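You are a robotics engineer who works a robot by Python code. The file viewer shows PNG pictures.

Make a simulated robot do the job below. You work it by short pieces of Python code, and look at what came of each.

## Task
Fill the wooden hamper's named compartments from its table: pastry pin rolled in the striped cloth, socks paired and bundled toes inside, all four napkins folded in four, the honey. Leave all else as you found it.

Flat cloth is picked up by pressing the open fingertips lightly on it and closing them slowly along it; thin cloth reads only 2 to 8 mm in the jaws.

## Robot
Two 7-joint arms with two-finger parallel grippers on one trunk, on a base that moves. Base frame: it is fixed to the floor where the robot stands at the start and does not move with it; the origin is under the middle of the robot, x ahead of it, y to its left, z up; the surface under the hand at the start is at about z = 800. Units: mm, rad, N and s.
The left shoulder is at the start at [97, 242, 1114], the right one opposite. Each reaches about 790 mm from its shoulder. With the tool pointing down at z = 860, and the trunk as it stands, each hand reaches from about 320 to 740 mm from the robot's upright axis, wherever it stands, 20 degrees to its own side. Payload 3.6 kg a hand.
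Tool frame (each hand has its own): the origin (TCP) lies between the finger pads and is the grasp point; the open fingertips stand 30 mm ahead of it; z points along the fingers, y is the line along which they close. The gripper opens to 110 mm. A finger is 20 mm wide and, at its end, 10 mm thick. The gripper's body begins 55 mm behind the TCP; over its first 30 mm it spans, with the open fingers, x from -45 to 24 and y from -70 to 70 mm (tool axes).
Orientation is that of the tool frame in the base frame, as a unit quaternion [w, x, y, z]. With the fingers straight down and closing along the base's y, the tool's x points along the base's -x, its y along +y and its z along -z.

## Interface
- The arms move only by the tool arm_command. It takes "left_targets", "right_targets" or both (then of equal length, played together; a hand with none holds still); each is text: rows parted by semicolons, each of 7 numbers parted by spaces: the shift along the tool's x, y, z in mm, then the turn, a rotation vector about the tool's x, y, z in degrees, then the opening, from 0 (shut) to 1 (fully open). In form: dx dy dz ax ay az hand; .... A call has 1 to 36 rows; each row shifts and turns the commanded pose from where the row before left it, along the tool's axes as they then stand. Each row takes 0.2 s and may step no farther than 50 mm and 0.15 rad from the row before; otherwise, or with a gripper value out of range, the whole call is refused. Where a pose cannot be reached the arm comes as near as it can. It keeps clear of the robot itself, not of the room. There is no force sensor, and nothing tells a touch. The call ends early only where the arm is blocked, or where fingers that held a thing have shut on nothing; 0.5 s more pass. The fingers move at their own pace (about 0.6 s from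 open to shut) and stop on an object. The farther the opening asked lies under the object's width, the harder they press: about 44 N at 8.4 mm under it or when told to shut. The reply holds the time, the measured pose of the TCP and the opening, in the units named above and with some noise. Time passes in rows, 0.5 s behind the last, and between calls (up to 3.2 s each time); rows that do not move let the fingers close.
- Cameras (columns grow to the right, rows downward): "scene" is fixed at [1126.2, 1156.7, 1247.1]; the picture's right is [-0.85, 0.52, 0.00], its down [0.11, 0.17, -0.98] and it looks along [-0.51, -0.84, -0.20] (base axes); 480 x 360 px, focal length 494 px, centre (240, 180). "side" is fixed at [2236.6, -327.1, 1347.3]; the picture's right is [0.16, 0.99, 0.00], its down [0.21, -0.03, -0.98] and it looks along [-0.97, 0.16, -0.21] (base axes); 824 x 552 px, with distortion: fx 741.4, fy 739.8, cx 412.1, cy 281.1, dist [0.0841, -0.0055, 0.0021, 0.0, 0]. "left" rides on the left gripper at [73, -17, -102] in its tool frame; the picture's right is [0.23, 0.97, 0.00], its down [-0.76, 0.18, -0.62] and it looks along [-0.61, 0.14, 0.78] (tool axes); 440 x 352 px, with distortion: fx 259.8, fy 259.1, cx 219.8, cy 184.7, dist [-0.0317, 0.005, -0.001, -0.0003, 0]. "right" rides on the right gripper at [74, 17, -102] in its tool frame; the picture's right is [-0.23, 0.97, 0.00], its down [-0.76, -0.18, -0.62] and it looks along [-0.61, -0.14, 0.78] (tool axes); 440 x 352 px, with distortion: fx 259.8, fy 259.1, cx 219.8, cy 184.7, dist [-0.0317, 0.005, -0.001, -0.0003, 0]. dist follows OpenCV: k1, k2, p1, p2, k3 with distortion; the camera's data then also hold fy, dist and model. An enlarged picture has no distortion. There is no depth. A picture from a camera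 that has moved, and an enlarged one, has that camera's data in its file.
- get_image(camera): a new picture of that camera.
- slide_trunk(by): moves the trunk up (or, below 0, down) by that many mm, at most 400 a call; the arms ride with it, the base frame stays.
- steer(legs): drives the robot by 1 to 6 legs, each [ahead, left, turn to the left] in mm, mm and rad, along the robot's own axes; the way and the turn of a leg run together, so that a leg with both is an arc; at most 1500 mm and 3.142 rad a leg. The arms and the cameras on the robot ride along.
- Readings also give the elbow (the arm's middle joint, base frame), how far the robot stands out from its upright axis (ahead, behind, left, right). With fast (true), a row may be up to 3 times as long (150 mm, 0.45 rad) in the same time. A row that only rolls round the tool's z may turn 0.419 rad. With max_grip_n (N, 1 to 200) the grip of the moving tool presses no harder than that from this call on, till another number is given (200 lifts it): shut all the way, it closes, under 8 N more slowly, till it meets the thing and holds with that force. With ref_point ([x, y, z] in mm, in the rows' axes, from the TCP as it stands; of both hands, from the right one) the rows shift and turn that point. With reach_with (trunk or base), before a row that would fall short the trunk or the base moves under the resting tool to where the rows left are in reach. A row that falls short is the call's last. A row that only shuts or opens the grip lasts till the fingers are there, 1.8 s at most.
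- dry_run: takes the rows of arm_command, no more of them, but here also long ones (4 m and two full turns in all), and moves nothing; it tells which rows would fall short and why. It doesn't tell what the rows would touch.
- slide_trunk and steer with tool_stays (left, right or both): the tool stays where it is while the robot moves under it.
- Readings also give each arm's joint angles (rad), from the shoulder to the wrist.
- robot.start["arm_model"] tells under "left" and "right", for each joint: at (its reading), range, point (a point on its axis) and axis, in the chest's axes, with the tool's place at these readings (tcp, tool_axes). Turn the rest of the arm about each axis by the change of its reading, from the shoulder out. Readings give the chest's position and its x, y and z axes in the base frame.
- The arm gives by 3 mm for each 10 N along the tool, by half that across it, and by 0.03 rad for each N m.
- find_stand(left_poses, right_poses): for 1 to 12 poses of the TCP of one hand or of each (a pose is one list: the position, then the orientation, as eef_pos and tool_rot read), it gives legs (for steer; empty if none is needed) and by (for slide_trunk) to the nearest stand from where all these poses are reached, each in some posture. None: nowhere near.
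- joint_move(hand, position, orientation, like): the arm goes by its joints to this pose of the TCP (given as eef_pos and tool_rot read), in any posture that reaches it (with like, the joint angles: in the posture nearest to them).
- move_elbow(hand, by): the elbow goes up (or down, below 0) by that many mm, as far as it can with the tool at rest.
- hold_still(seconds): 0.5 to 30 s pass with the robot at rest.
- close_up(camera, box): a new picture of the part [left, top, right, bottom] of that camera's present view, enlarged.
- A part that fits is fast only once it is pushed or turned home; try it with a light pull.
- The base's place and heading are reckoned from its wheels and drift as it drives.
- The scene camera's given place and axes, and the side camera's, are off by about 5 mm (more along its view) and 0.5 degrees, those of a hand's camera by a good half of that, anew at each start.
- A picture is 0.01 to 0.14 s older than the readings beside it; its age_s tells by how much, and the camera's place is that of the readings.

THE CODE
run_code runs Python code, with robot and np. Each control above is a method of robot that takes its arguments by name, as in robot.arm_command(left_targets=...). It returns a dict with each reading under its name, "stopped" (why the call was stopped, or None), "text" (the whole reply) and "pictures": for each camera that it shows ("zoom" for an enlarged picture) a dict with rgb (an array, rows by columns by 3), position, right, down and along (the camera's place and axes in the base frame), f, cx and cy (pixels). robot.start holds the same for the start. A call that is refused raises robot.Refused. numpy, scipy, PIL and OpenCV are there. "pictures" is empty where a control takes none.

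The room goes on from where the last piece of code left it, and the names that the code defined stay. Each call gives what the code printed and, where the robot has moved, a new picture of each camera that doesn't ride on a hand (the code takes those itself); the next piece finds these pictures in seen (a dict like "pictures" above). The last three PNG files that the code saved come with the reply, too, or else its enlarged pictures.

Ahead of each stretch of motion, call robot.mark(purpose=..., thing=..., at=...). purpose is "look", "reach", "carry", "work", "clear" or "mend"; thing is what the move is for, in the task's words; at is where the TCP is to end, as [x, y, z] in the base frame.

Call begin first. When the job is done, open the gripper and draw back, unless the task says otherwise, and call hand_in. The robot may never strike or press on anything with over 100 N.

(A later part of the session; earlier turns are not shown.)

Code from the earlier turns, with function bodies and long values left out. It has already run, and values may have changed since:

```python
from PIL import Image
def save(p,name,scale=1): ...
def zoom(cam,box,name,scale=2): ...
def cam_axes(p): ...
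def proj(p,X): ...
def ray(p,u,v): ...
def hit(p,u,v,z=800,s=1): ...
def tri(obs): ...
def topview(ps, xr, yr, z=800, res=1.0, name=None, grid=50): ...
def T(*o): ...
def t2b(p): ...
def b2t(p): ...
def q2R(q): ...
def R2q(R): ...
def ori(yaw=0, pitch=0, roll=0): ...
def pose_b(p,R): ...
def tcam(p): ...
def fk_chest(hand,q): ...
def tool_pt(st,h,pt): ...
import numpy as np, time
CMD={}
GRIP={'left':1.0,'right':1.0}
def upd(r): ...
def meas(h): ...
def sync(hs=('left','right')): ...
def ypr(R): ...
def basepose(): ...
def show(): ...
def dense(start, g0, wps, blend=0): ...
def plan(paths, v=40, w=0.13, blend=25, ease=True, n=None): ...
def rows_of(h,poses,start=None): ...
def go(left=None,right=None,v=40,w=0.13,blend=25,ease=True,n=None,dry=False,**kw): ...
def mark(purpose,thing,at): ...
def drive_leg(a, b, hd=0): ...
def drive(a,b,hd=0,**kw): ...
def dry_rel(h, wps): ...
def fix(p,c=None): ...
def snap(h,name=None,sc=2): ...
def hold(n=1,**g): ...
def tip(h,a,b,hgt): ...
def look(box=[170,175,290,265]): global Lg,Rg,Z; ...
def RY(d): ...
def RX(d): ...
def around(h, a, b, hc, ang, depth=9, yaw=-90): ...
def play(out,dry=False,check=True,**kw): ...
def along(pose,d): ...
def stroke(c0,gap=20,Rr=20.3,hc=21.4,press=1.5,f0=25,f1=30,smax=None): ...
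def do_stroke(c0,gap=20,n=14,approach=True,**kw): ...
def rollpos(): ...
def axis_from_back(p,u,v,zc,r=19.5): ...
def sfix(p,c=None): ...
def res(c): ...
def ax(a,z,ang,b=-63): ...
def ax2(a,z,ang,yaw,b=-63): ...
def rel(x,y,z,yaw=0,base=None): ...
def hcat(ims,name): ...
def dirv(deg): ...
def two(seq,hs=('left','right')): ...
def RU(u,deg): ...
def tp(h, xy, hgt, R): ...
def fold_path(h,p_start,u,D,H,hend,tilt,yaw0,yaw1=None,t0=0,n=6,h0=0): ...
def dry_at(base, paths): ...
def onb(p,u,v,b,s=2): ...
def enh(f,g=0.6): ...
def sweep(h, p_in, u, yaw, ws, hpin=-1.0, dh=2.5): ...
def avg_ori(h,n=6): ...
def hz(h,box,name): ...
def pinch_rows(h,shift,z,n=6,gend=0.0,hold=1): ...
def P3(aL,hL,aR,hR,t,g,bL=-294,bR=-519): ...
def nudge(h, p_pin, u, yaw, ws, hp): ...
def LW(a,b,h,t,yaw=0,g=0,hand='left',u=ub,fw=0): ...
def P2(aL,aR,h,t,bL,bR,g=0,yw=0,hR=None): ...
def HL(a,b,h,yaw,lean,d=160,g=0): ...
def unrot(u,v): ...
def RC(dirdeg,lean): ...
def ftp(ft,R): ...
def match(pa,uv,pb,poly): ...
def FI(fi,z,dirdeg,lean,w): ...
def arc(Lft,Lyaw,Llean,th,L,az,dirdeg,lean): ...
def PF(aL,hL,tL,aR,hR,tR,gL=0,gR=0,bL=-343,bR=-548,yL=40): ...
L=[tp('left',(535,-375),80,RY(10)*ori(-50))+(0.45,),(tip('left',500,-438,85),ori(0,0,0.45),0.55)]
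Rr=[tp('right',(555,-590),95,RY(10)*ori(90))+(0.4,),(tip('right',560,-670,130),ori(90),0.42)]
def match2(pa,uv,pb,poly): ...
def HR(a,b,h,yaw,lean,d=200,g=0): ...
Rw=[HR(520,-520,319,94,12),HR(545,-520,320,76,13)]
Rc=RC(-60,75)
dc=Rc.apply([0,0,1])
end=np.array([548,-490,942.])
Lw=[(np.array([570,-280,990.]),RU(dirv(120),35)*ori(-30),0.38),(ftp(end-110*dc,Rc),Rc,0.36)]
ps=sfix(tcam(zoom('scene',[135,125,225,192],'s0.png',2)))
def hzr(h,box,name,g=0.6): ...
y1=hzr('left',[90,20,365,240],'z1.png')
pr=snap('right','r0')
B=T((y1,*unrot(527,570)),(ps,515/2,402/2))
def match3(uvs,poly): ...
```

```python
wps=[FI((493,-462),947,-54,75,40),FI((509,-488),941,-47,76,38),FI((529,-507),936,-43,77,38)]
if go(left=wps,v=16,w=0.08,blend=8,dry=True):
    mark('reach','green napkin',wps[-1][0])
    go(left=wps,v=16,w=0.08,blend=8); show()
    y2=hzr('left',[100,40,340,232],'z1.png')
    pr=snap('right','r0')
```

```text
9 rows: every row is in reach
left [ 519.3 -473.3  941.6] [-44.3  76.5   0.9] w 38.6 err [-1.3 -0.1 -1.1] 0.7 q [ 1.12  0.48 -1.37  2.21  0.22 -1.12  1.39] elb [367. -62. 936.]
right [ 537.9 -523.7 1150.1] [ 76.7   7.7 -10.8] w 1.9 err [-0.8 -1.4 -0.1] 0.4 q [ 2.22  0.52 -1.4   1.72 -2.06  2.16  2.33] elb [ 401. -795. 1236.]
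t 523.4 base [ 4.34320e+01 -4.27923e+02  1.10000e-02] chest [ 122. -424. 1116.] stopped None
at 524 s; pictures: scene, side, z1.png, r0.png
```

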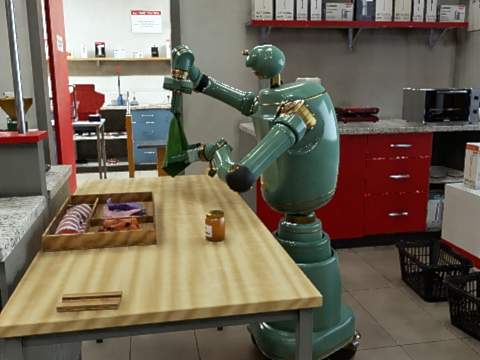

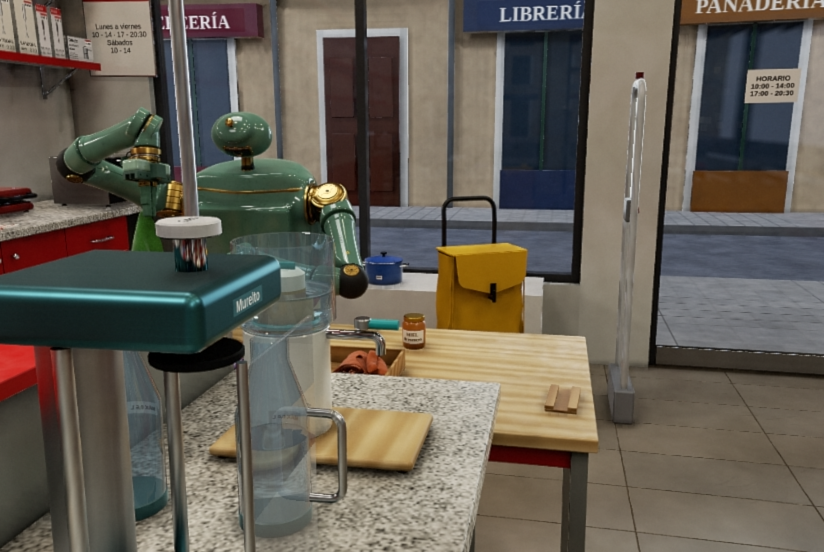

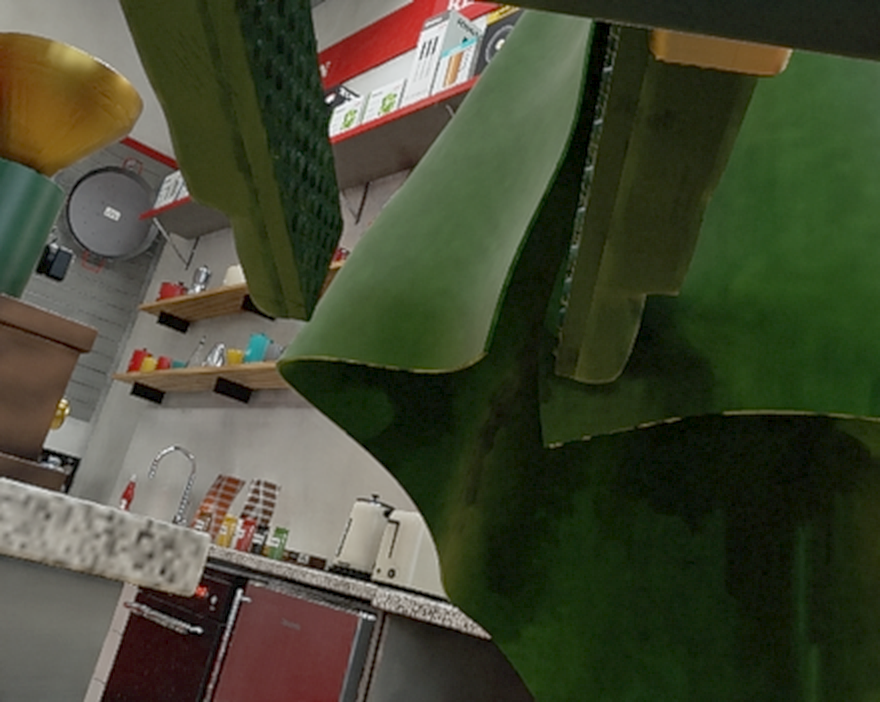

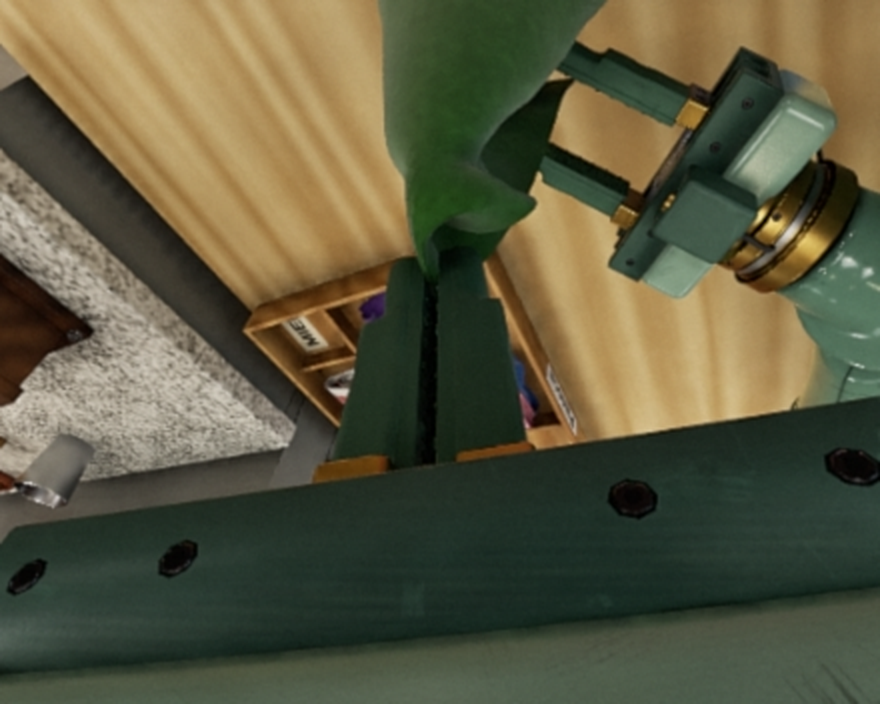

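```python
p,R=CMD['left']; g0=GRIP['left']; rows=[]
for i in range(1,5):
    f=i/4; rows.append((p+R.apply([0,0,0.5*f])+np.array([0,0,0.8*f]),R,g0*(1-f)))
rows.append((rows[-1][0]+[0,0,0.15],R,0))
play({'left':rows}); show()
y2=hzr('left',[100,40,340,232],'z1.png')
pr=snap('right','r0')
```

```text
left [ 519.  -474.   942.2] [-45.1  76.8   1.7] w 1.9 err [-1.9 -0.5 -1.4] 0.6 q [ 1.11  0.47 -1.37  2.21  0.21 -1.11  1.39] elb [366. -62. 935.]
right [ 537.7 -523.6 1150.2] [ 76.7   7.6 -10.9] w 1.9 err [-1.  -1.3 -0. ] 0.4 q [ 2.22  0.52 -1.4   1.72 -2.06  2.16  2.33] elb [ 401. -795. 1236.]
t 530.4 base [ 4.34320e+01 -4.27923e+02  1.10000e-02] chest [ 121. -424. 1116.] stopped None
at 531 s; pictures: scene, side, z1.png, r0.png
```

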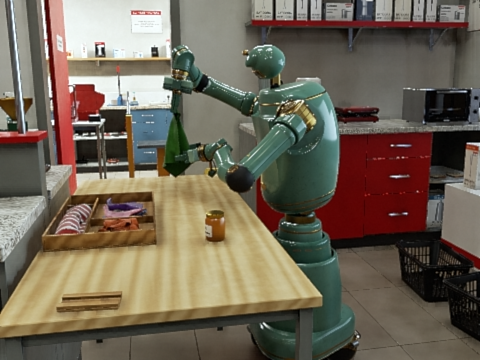

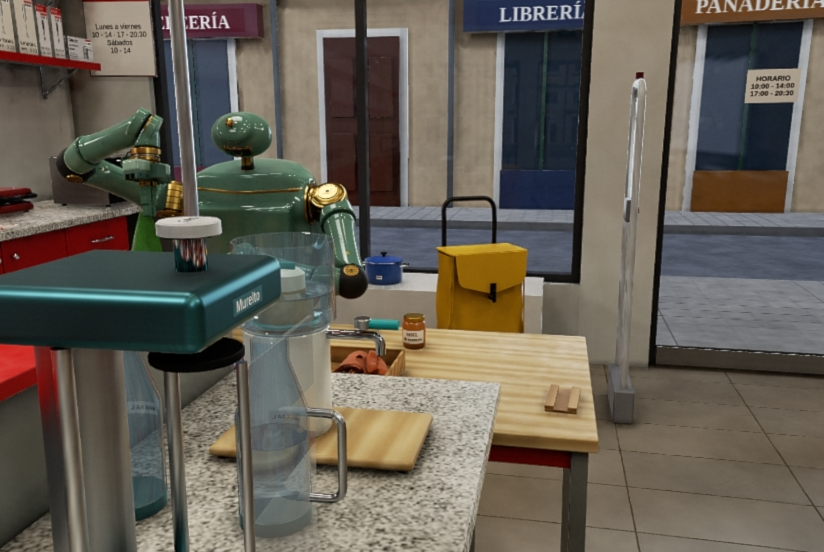

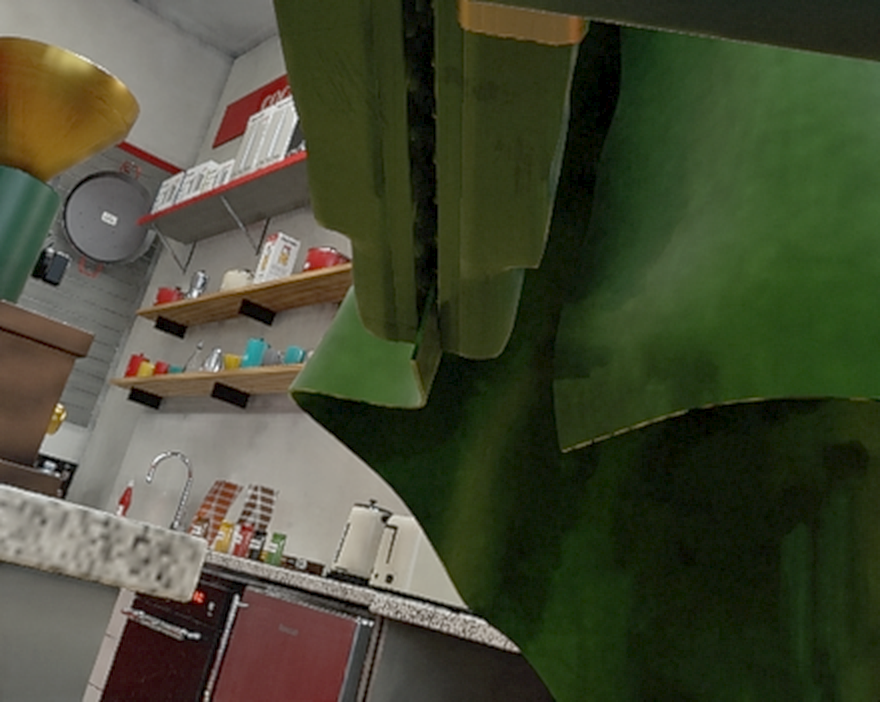

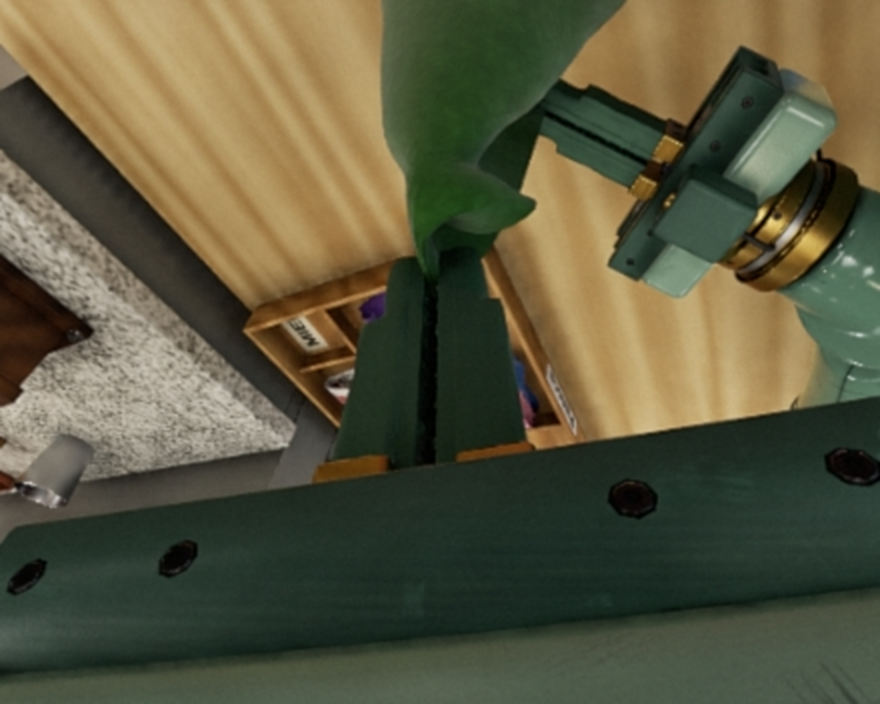

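```python
def arcR(Rft,Ryaw,Rlean,th,L,az,dirdeg,lean):
    r=HR(Rft[0],Rft[1],Rft[2],Ryaw,Rlean)
    u=dirv(az); l=np.array([Rft[0],Rft[1]])+u[:2]*L*np.sin(np.radians(th)); hh=Rft[2]-L*np.cos(np.radians(th))
    return tp('left',l,hh,RC(dirdeg,lean))+(0,),r
seq=[arcR((556,-530,314),98,12,28,182,100,-62,62),arcR((572,-542,300),124,10,50,183,95,-76,41),arcR((588,-552,284),150,8,71,185,92,-85,19),arcR((600,-560,268),172,5,90,186,90,-90,0)]
w=two(seq)
print(go(left=w['left'],right=w['right'],v=30,w=0.11,dry=True))
```

```text
18 rows: every row is in reach
True
at 532 s; pictures: scene, side
```

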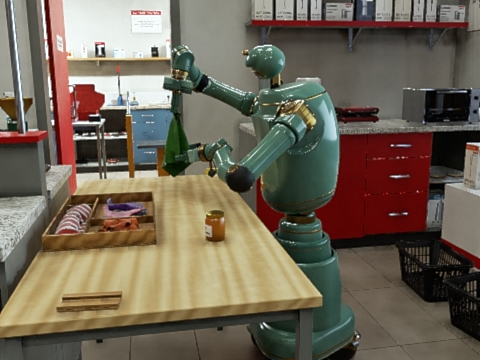

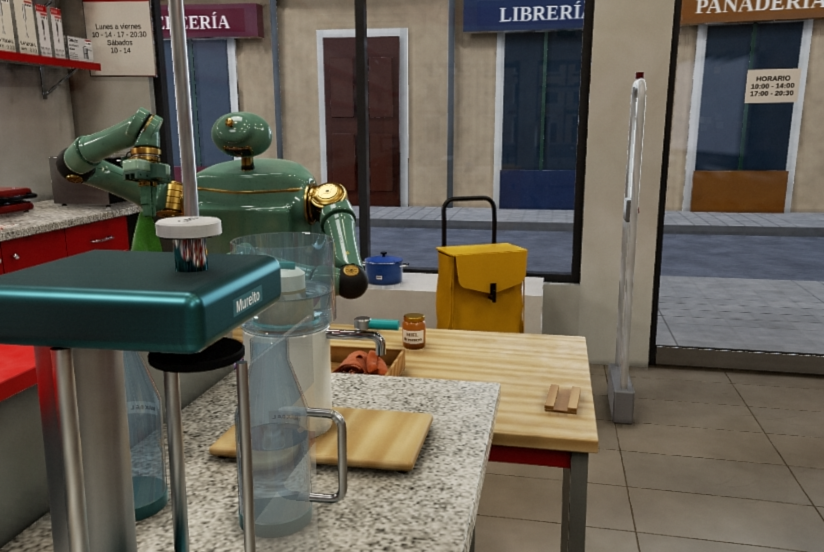

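```python
mark('work','green napkin',w['left'][-1][0])
go(left=w['left'],right=w['right'],v=30,w=0.11); show()
```

```text
left [ 599.4 -374.9 1096.4] [-90.2  -0.1  -0.2] w 1.9 err [-0.6 -0.9 -1.1] 0.3 q [ 2.33  0.16 -1.87  1.19  2.77 -1.95  0.01] elb [ 410. -157. 1265.]
right [ 596.8 -562.1 1099.4] [171.8  -4.5  -2.7] w 1.9 err [-0.7 -1.2  0.5] 0.4 q [ 2.25  0.52 -1.69  1.49 -1.9   2.01  0.46] elb [ 402. -791. 1237.]
t 535.8 base [ 4.35260e+01 -4.27889e+02  1.10000e-02] chest [ 121. -424. 1117.] stopped None
at 536 s; pictures: scene, side
```

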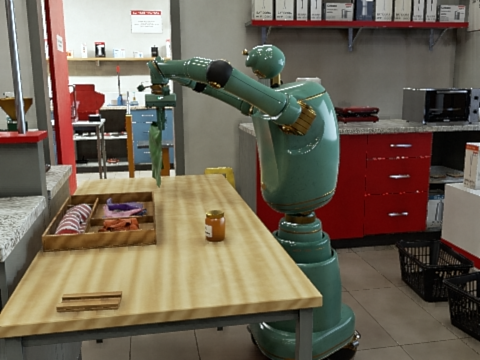

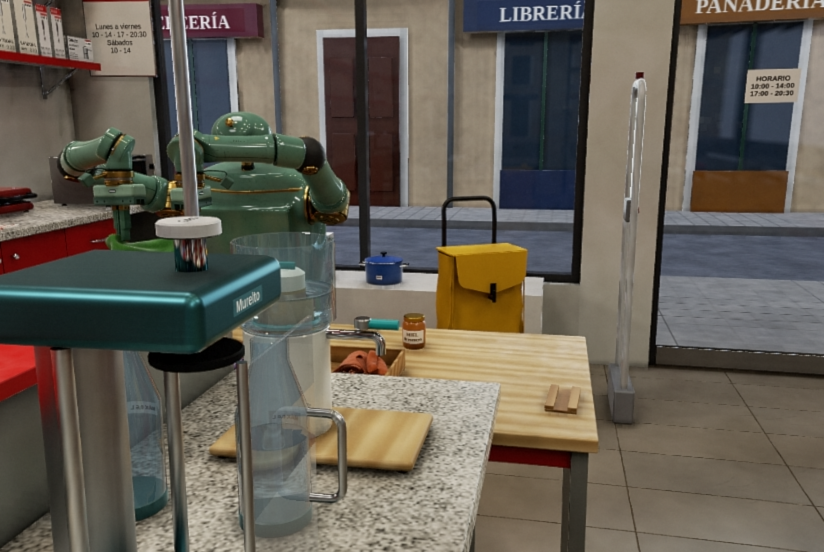

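```python
ps=sfix(tcam(zoom('scene',[105,112,225,202],'s0.png',2))); enh('s0.png',0.7)
pr=snap('right','r0'); pl=snap('left','l0')
```

```text
at 537 s; pictures: s0.png, r0.png, l0.png
```

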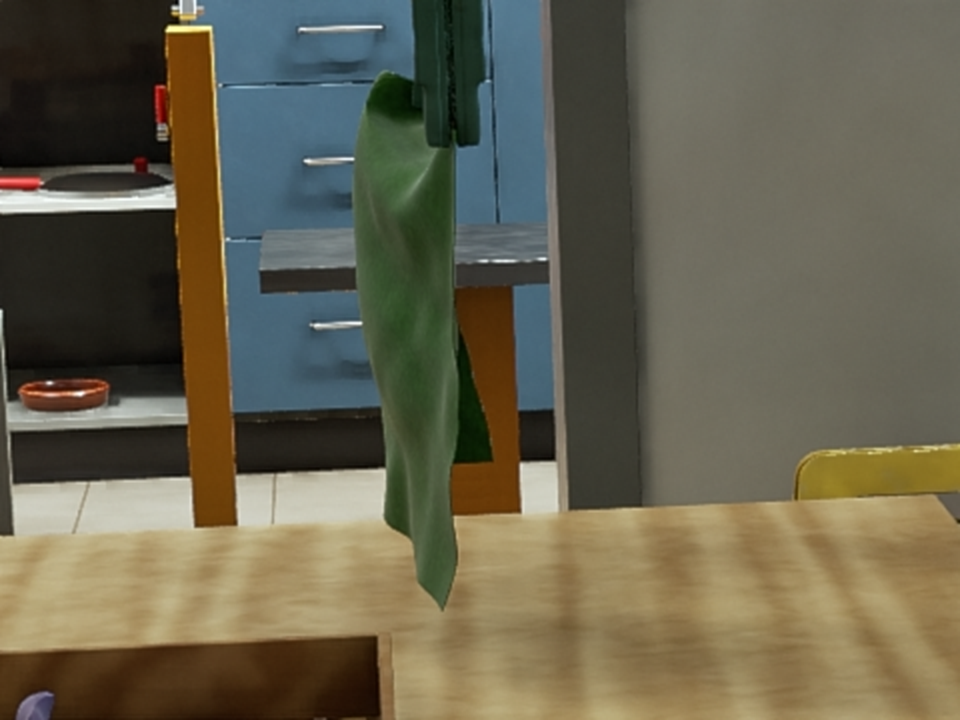

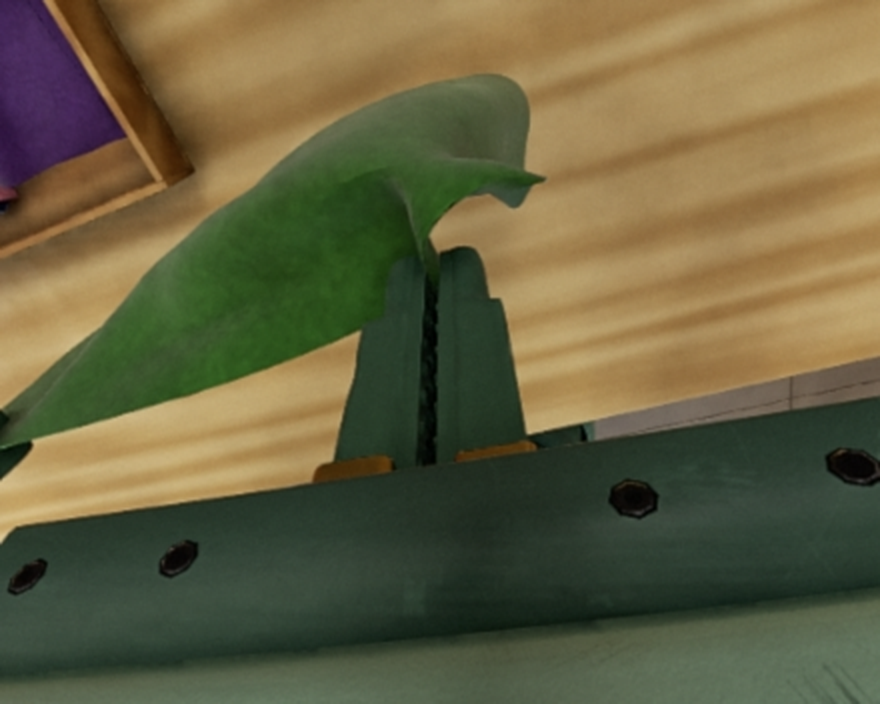

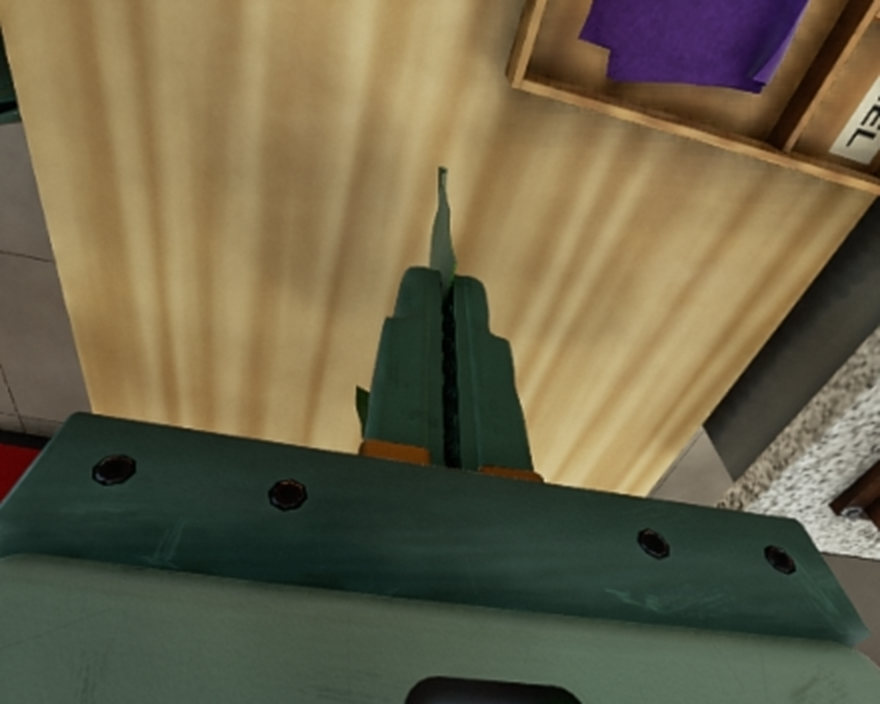

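```python
print('low L',T((ps,443/2,610/2),(pl,443/2,167/2)))
print('D',T((ps,493/2,461/2),(pl,357/2,386/2)),T((ps,493/2,461/2),(pr,516/2,207/2)))
o=np.array(ps['position']); w_=ray(ps,386/2,525/2); print([(o+w_*(b-o[1])/w_[1]).round() for b in (-520,-560,-600)])
def PG(aL,hL,tL,aR,hR,tR,bL,sep=187,gL=0,gR=0,yR=180):
    return tp('left',(aL,bL),hL,RY(tL)*ori(-90))+(gL,),tp('right',(aR,bL-sep),hR,RY(tR)*ori(yR))+(gR,)
seq=[PG(612,246,0,606,246,16,-428),PG(600,214,-2,594,214,20,-425),PG(535,145,-6,527,145,16,-395),PG(455,72,-10,446,70,8,-365),PG(405,24,-15,394,22,2,-349),PG(395,9,-17,384,7,0,-345)]
w=two(seq)
print(go(left=w['left'],right=w['right'],v=26,w=0.11,blend=15,dry=True))
```

```text
low L (array([ 611.3, -404.7,  841.9]), [array([3.7, 0.3]), array([2.5, 0.8])])
D (array([ 579.1, -572.3,  885.1]), [array([2.1, 0.1]), array([1.3, 0.3])]) (array([ 566.9, -578.9,  888.5]), [array([13.3, -4.7]), array([ -3.8, -12.5])])
[array([ 639., -520.,  863.]), array([ 638., -560.,  856.]), array([ 637., -600.,  848.])]
19 rows: every row is in reach
True
at 537 s; pictures: scene, side
```

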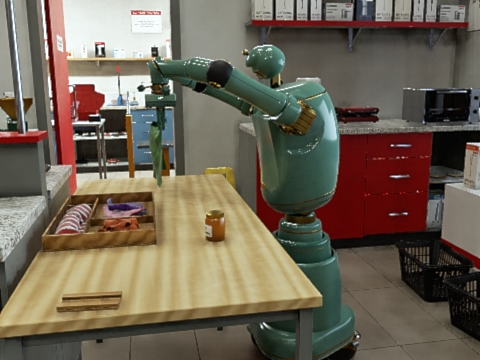

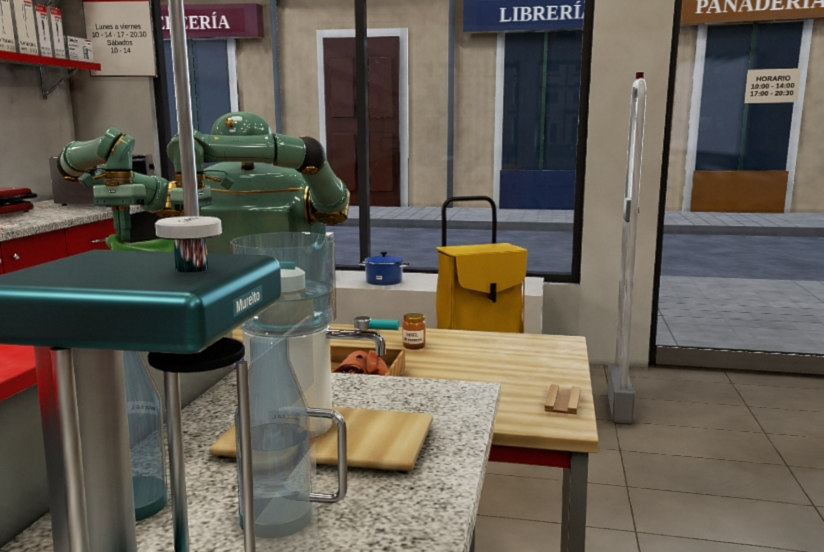

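```python
seq=[PG(606,244,0,600,258,24,-432,yR=200)]
w=two(seq)
if go(left=w['left'],right=w['right'],v=22,w=0.09,dry=True):
    mark('work','green napkin',tip('left',395,-345,9))
    go(left=w['left'],right=w['right'],v=22,w=0.09); show()
ps=sfix(tcam(zoom('scene',[105,112,225,202],'s0.png',2))); enh('s0.png',0.7)
pr=snap('right','r0'); pl=snap('left','l0')
```

```text
10 rows: every row is in reach
left [ 604.1 -433.3 1072.2] [-90.2  -0.3   0. ] w 1.9 err [-1.9 -1.3 -1.3] 0.3 q [ 2.19  0.   -1.74  1.03  2.66 -2.01  0.09] elb [ 426. -208. 1231.]
right [ 611.2 -620.5 1086.1] [-158.3   22.2   -8.8] w 1.9 err [-1.  -1.5 -0.3] 0.3 q [ 2.27  0.3  -2.13  0.9  -1.77  2.52 -0.83] elb [ 421. -732. 1243.]
t 539.9 base [ 4.34320e+01 -4.27923e+02  1.10000e-02] chest [ 121. -424. 1118.] stopped None
at 540 s; pictures: scene, side, s0.png, r0.png, l0.png
```

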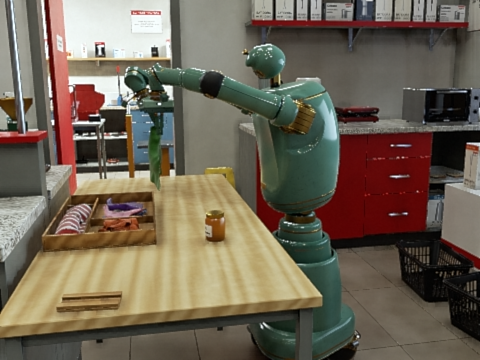

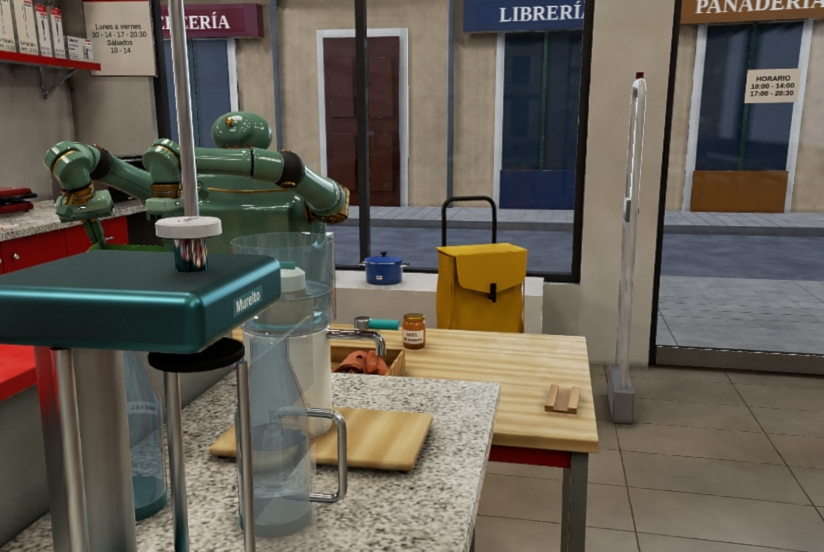

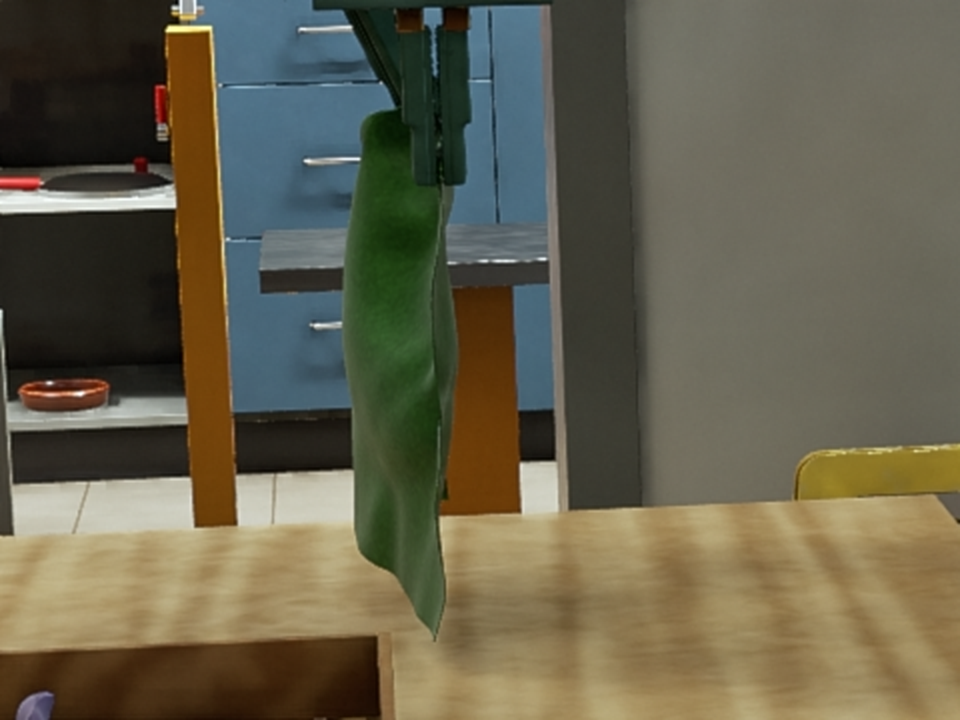

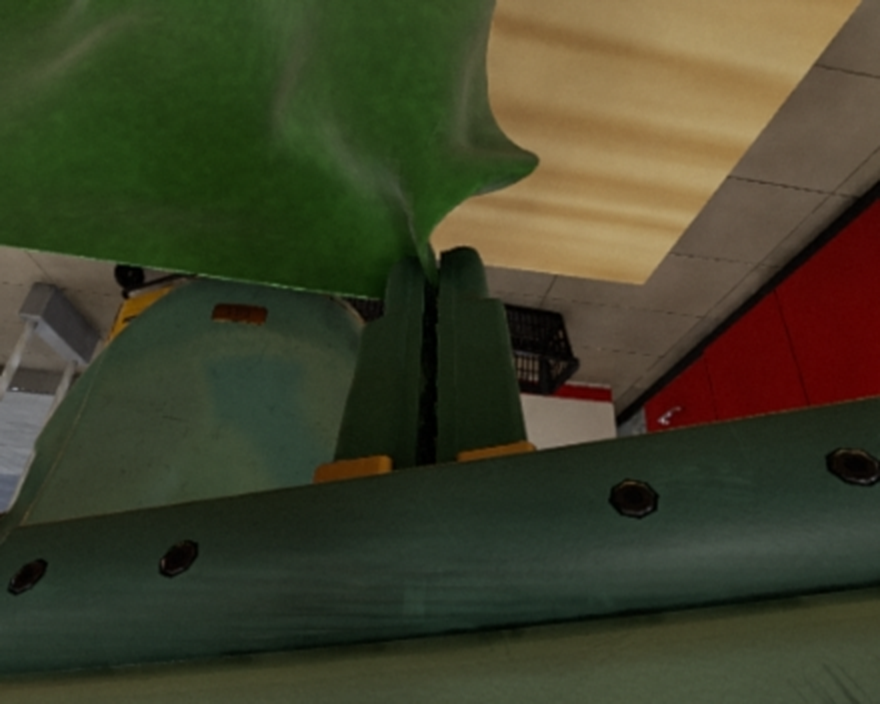

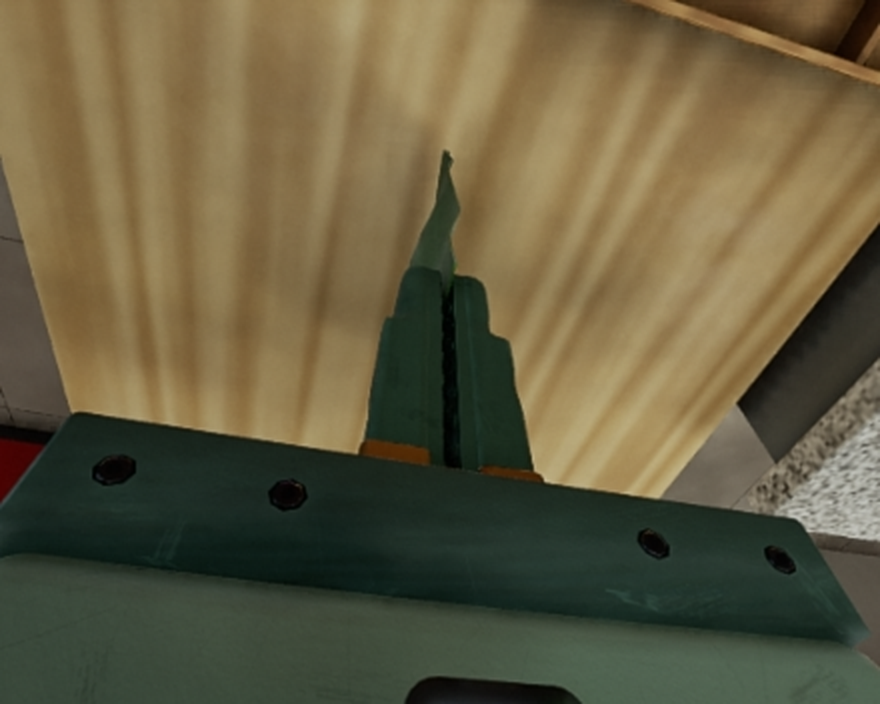

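```python
seq=[PG(596,214,-2,590,226,24,-428,yR=200),PG(578,180,-4,571,188,22,-408,yR=200),PG(548,145,-6,540,150,20,-345,yR=198)]
w=two(seq)
if go(left=w['left'],right=w['right'],v=22,w=0.09,blend=15,dry=True):
    go(left=w['left'],right=w['right'],v=22,w=0.09,blend=15); show()
ps=sfix(tcam(zoom('scene',[130,140,220,208],'s0.png',2))); enh('s0.png',0.7)
pr=snap('right','r0'); pl=snap('left','l0')
```

```text
9 rows: every row is in reach
left [ 543.2 -345.8  973.6] [-90.3  -0.4   5.7] w 1.9 err [-1.6 -0.8 -0.7] 0.6 q [ 2.1   0.42 -1.8   1.78  2.24 -1.68  0.25] elb [ 420.  -79. 1199.]
right [ 549.3 -533.1  979.3] [-160.8   18.7   -7. ] w 1.9 err [-1.  -1.1  0.1] 0.6 q [ 2.02  0.42 -1.78  1.44 -1.74  2.05  0.  ] elb [ 434. -762. 1177.]
t 542.7 base [ 4.34320e+01 -4.27923e+02  1.10000e-02] chest [ 121. -424. 1118.] stopped None
at 543 s; pictures: scene, side, s0.png, r0.png, l0.png
```

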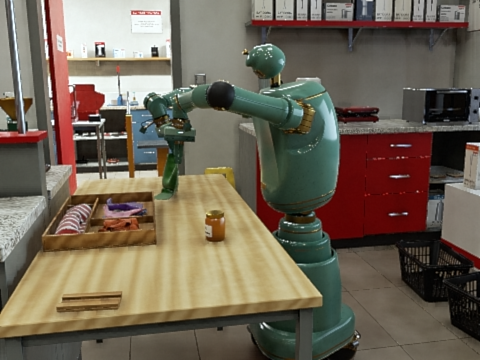

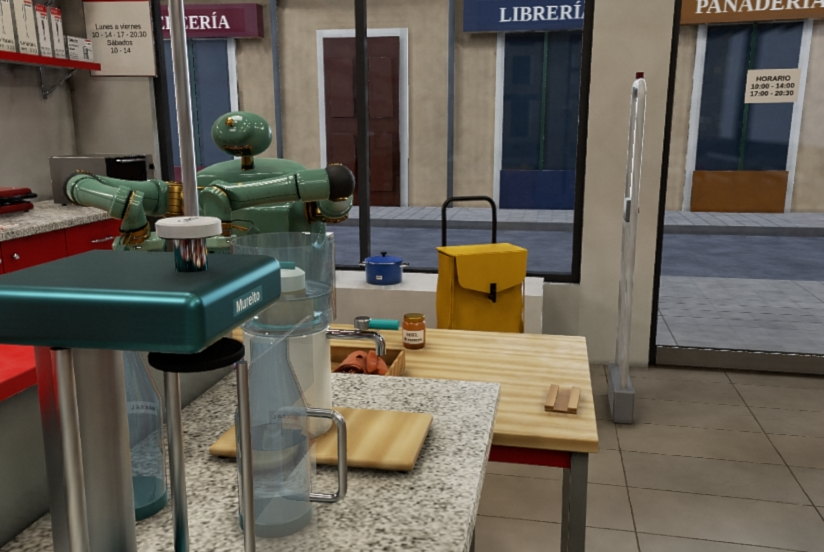

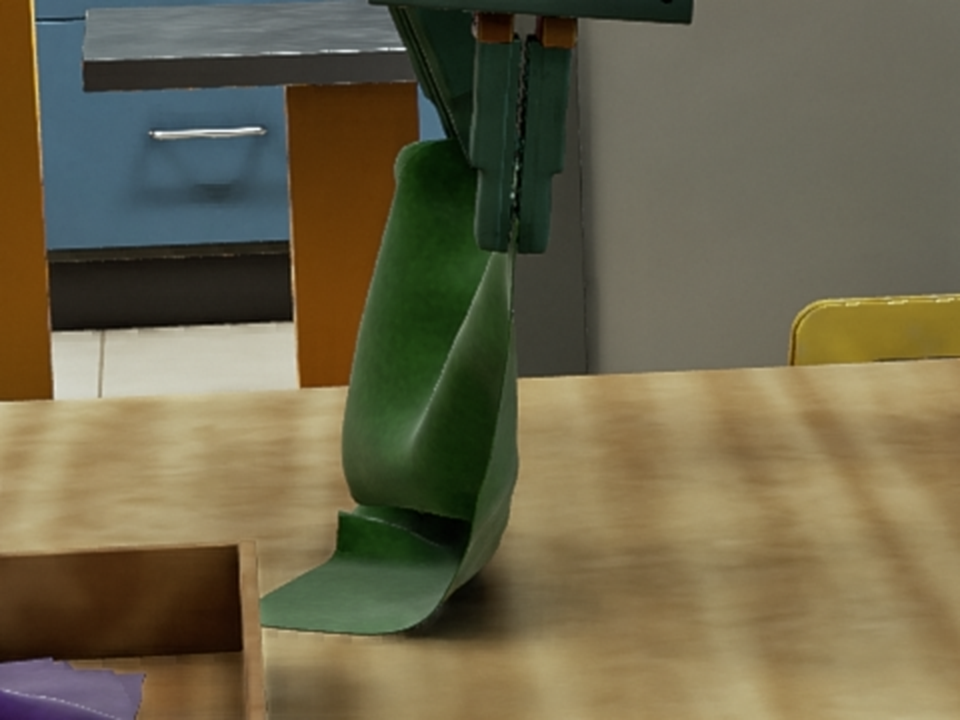

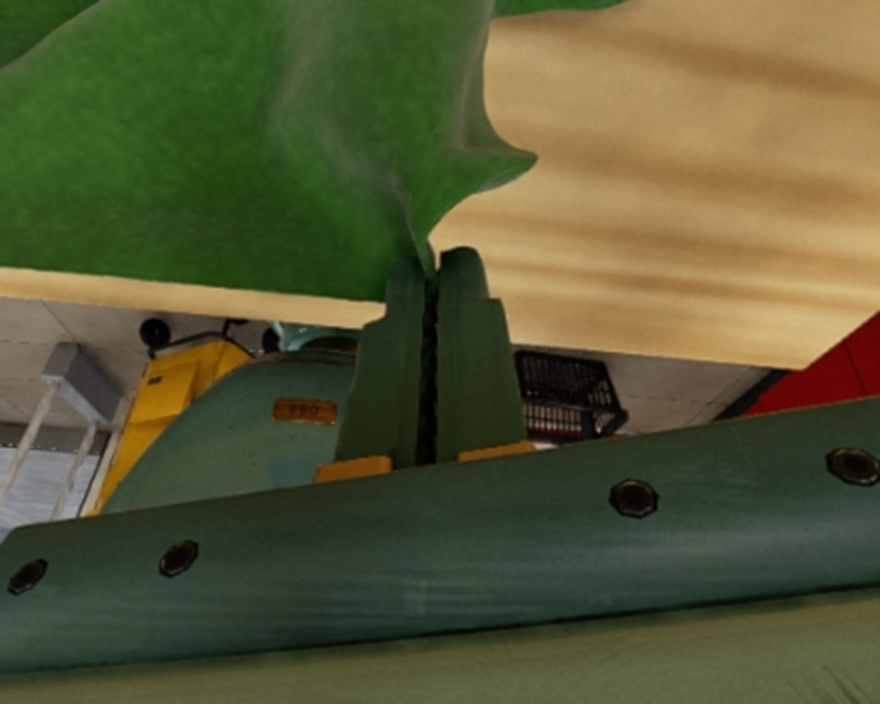

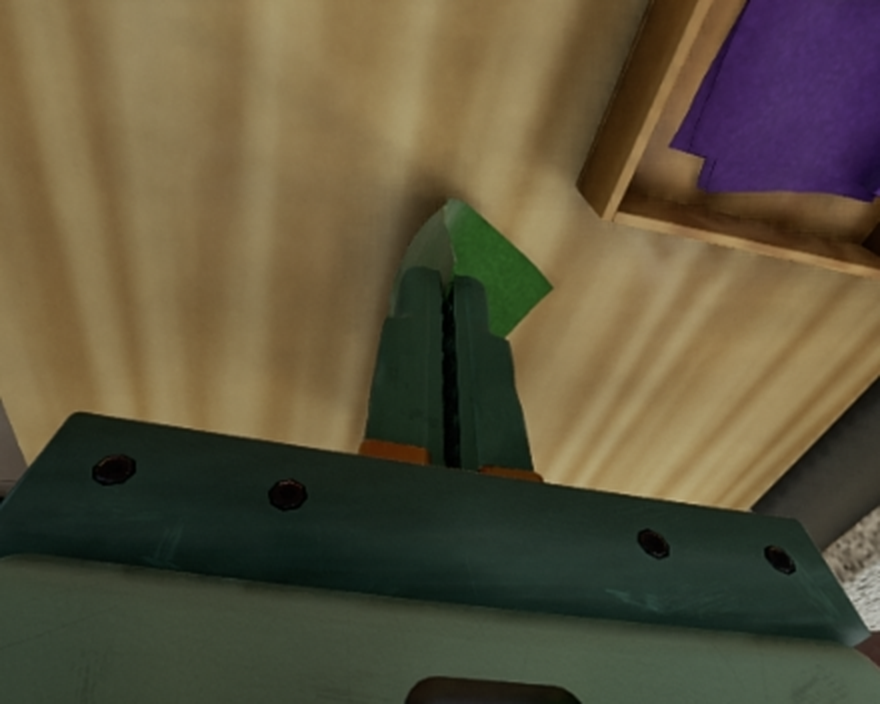

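```python
seq=[PG(480,100,-8,471,101,14,-332,yR=192),PG(425,48,-12,414,46,7,-328,yR=186),PG(392,20,-15,379,18,2,-327,yR=182),PG(385,9,-16,371,7,0,-327)]
w=two(seq)
if go(left=w['left'],right=w['right'],v=24,w=0.1,blend=15,dry=True):
    go(left=w['left'],right=w['right'],v=24,w=0.1,blend=15); show()
ps=sfix(tcam(zoom('scene',[150,160,235,224],'s0.png',2))); enh('s0.png',0.7)
pr=snap('right','r0'); pl=snap('left','l0')
```

```text
12 rows: every row is in reach
left [ 374.8 -326.8  837.3] [-90.   -0.2  15.7] w 1.9 err [-1.9  0.2 -0. ] 0.4 q [ 1.92  0.38 -2.1   2.47  1.5  -1.6   1.09] elb [ 435.  -87. 1138.]
right [ 370.3 -513.2  837.7] [ 1.799e+02 -1.000e-01 -4.000e-01] w 1.9 err [-0.7  0.8 -0.3] 0.4 q [ 1.7   0.52 -1.82  2.35 -2.36  1.7   1.36] elb [ 426. -794. 1079.]
t 545.7 base [ 4.34320e+01 -4.27923e+02  1.10000e-02] chest [ 121. -424. 1117.] stopped None
at 546 s; pictures: scene, side, s0.png, r0.png, l0.png
```

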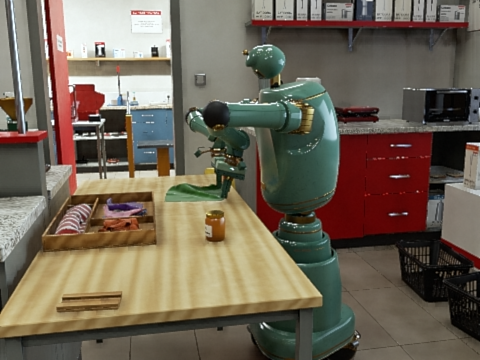

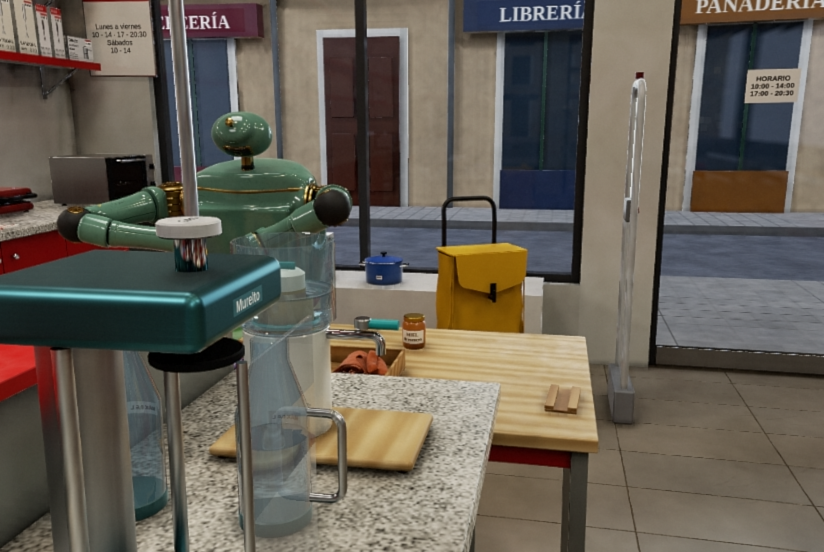

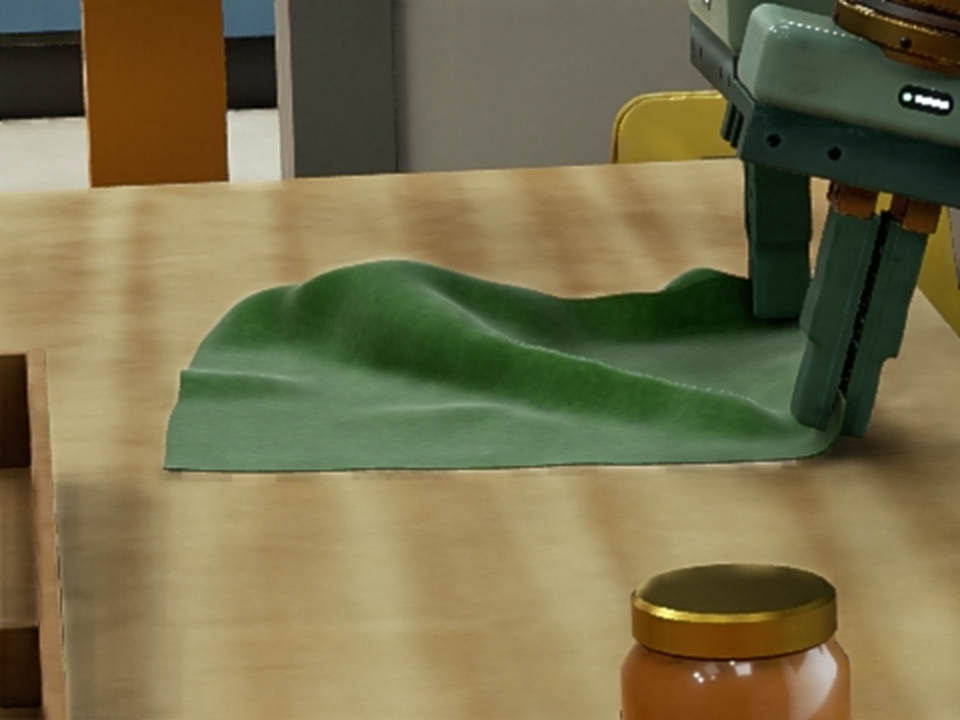

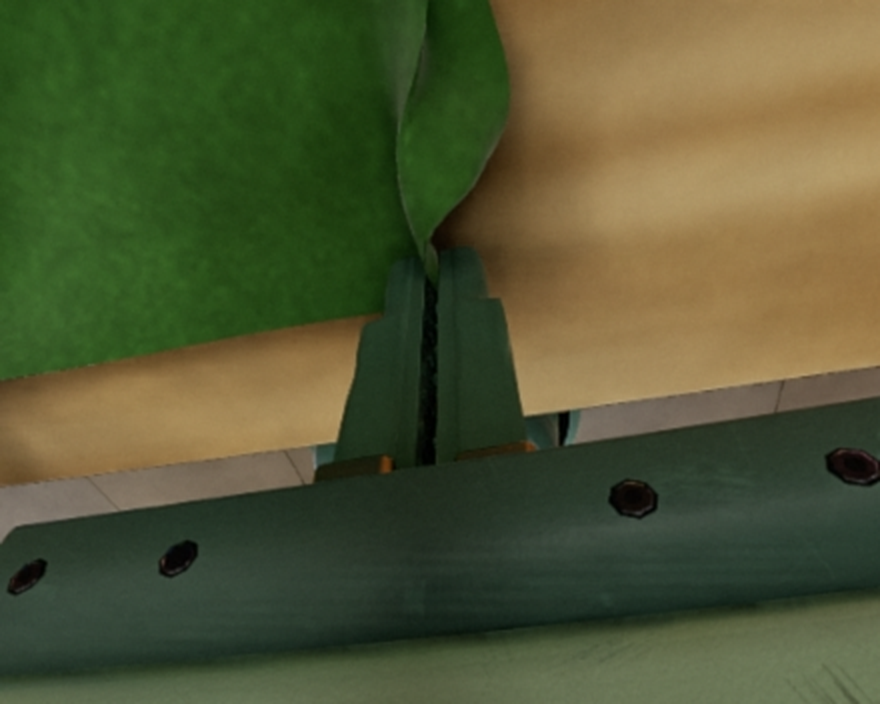

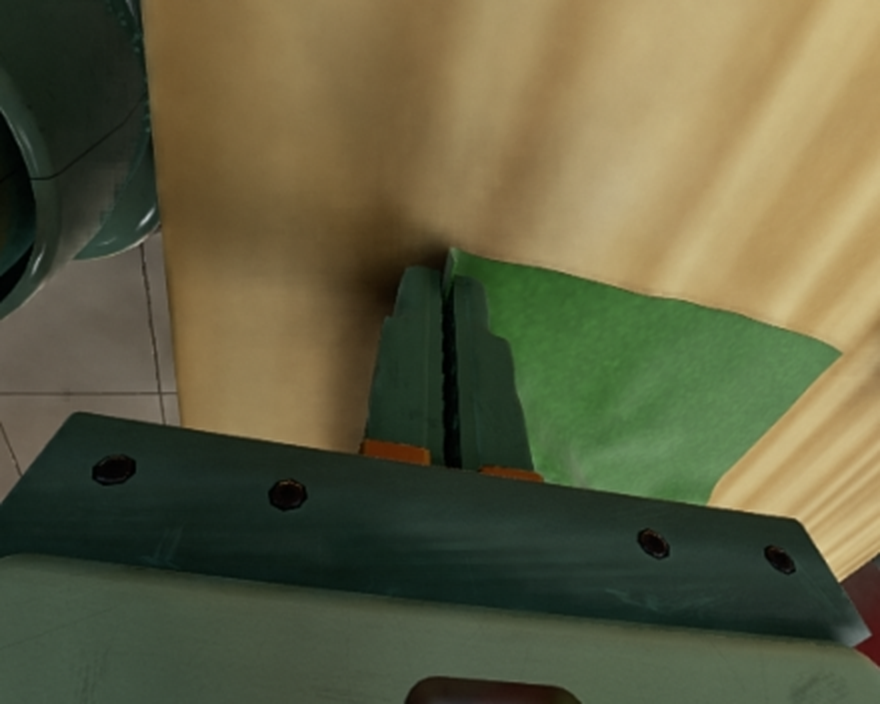

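```python
seq=[PG(383,12,-17,371,8,0,-327,gL=0.12,gR=0.14),PG(377,23,-18,371,14,0,-327,gL=0.25,gR=0.3),PG(378,52,-14,374,50,0,-327,gL=0.32,gR=0.38)]
w=two(seq)
mark('clear','green napkin',w['right'][-1][0])
go(left=w['left'],right=w['right'],v=12,w=0.11,blend=6)
L=[tp('left',(430,-330),80,RY(-6)*ori(-90))+(0.42,),(tip('left',484,-350,85),ori(-92),0.44)]
Rr=[(tip('right',425,-525,90),ori(138),0.42),(tip('right',480,-535,100),ori(88),0.44)]
mark('reach','green napkin',tip('right',480,-535,-3))
go(left=L,right=Rr,v=35,w=0.14); show()
ps=sfix(tcam(zoom('scene',[150,160,235,224],'s0.png',2))); enh('s0.png',0.7)
pr=snap('right','r0'); pl=snap('left')
hcat([topview([pl],(320,660),(-620,-280),802,0.5),topview([pr],(320,660),(-620,-280),802,0.5)],'t0.png')
```

```text
Traceback (most recent call last):
  File "code203", line 4, in <module>
    go(left=w['left'],right=w['right'],v=12,w=0.11,blend=6)
    ~~^^^^^^^^^^^^^^^^^^^^^^^^^^^^^^^^^^^^^^^^^^^^^^^^^^^^^
RuntimeError: not moved: left hand would fall short: row 2 (row 2: joint 4 at its end (1 is at the shoulder); short by 5.0 mm and 0.0 rad; the last pose is in reach with the trunk moved by 50.0 mm; )
at 546 s; pictures: scene, side
```

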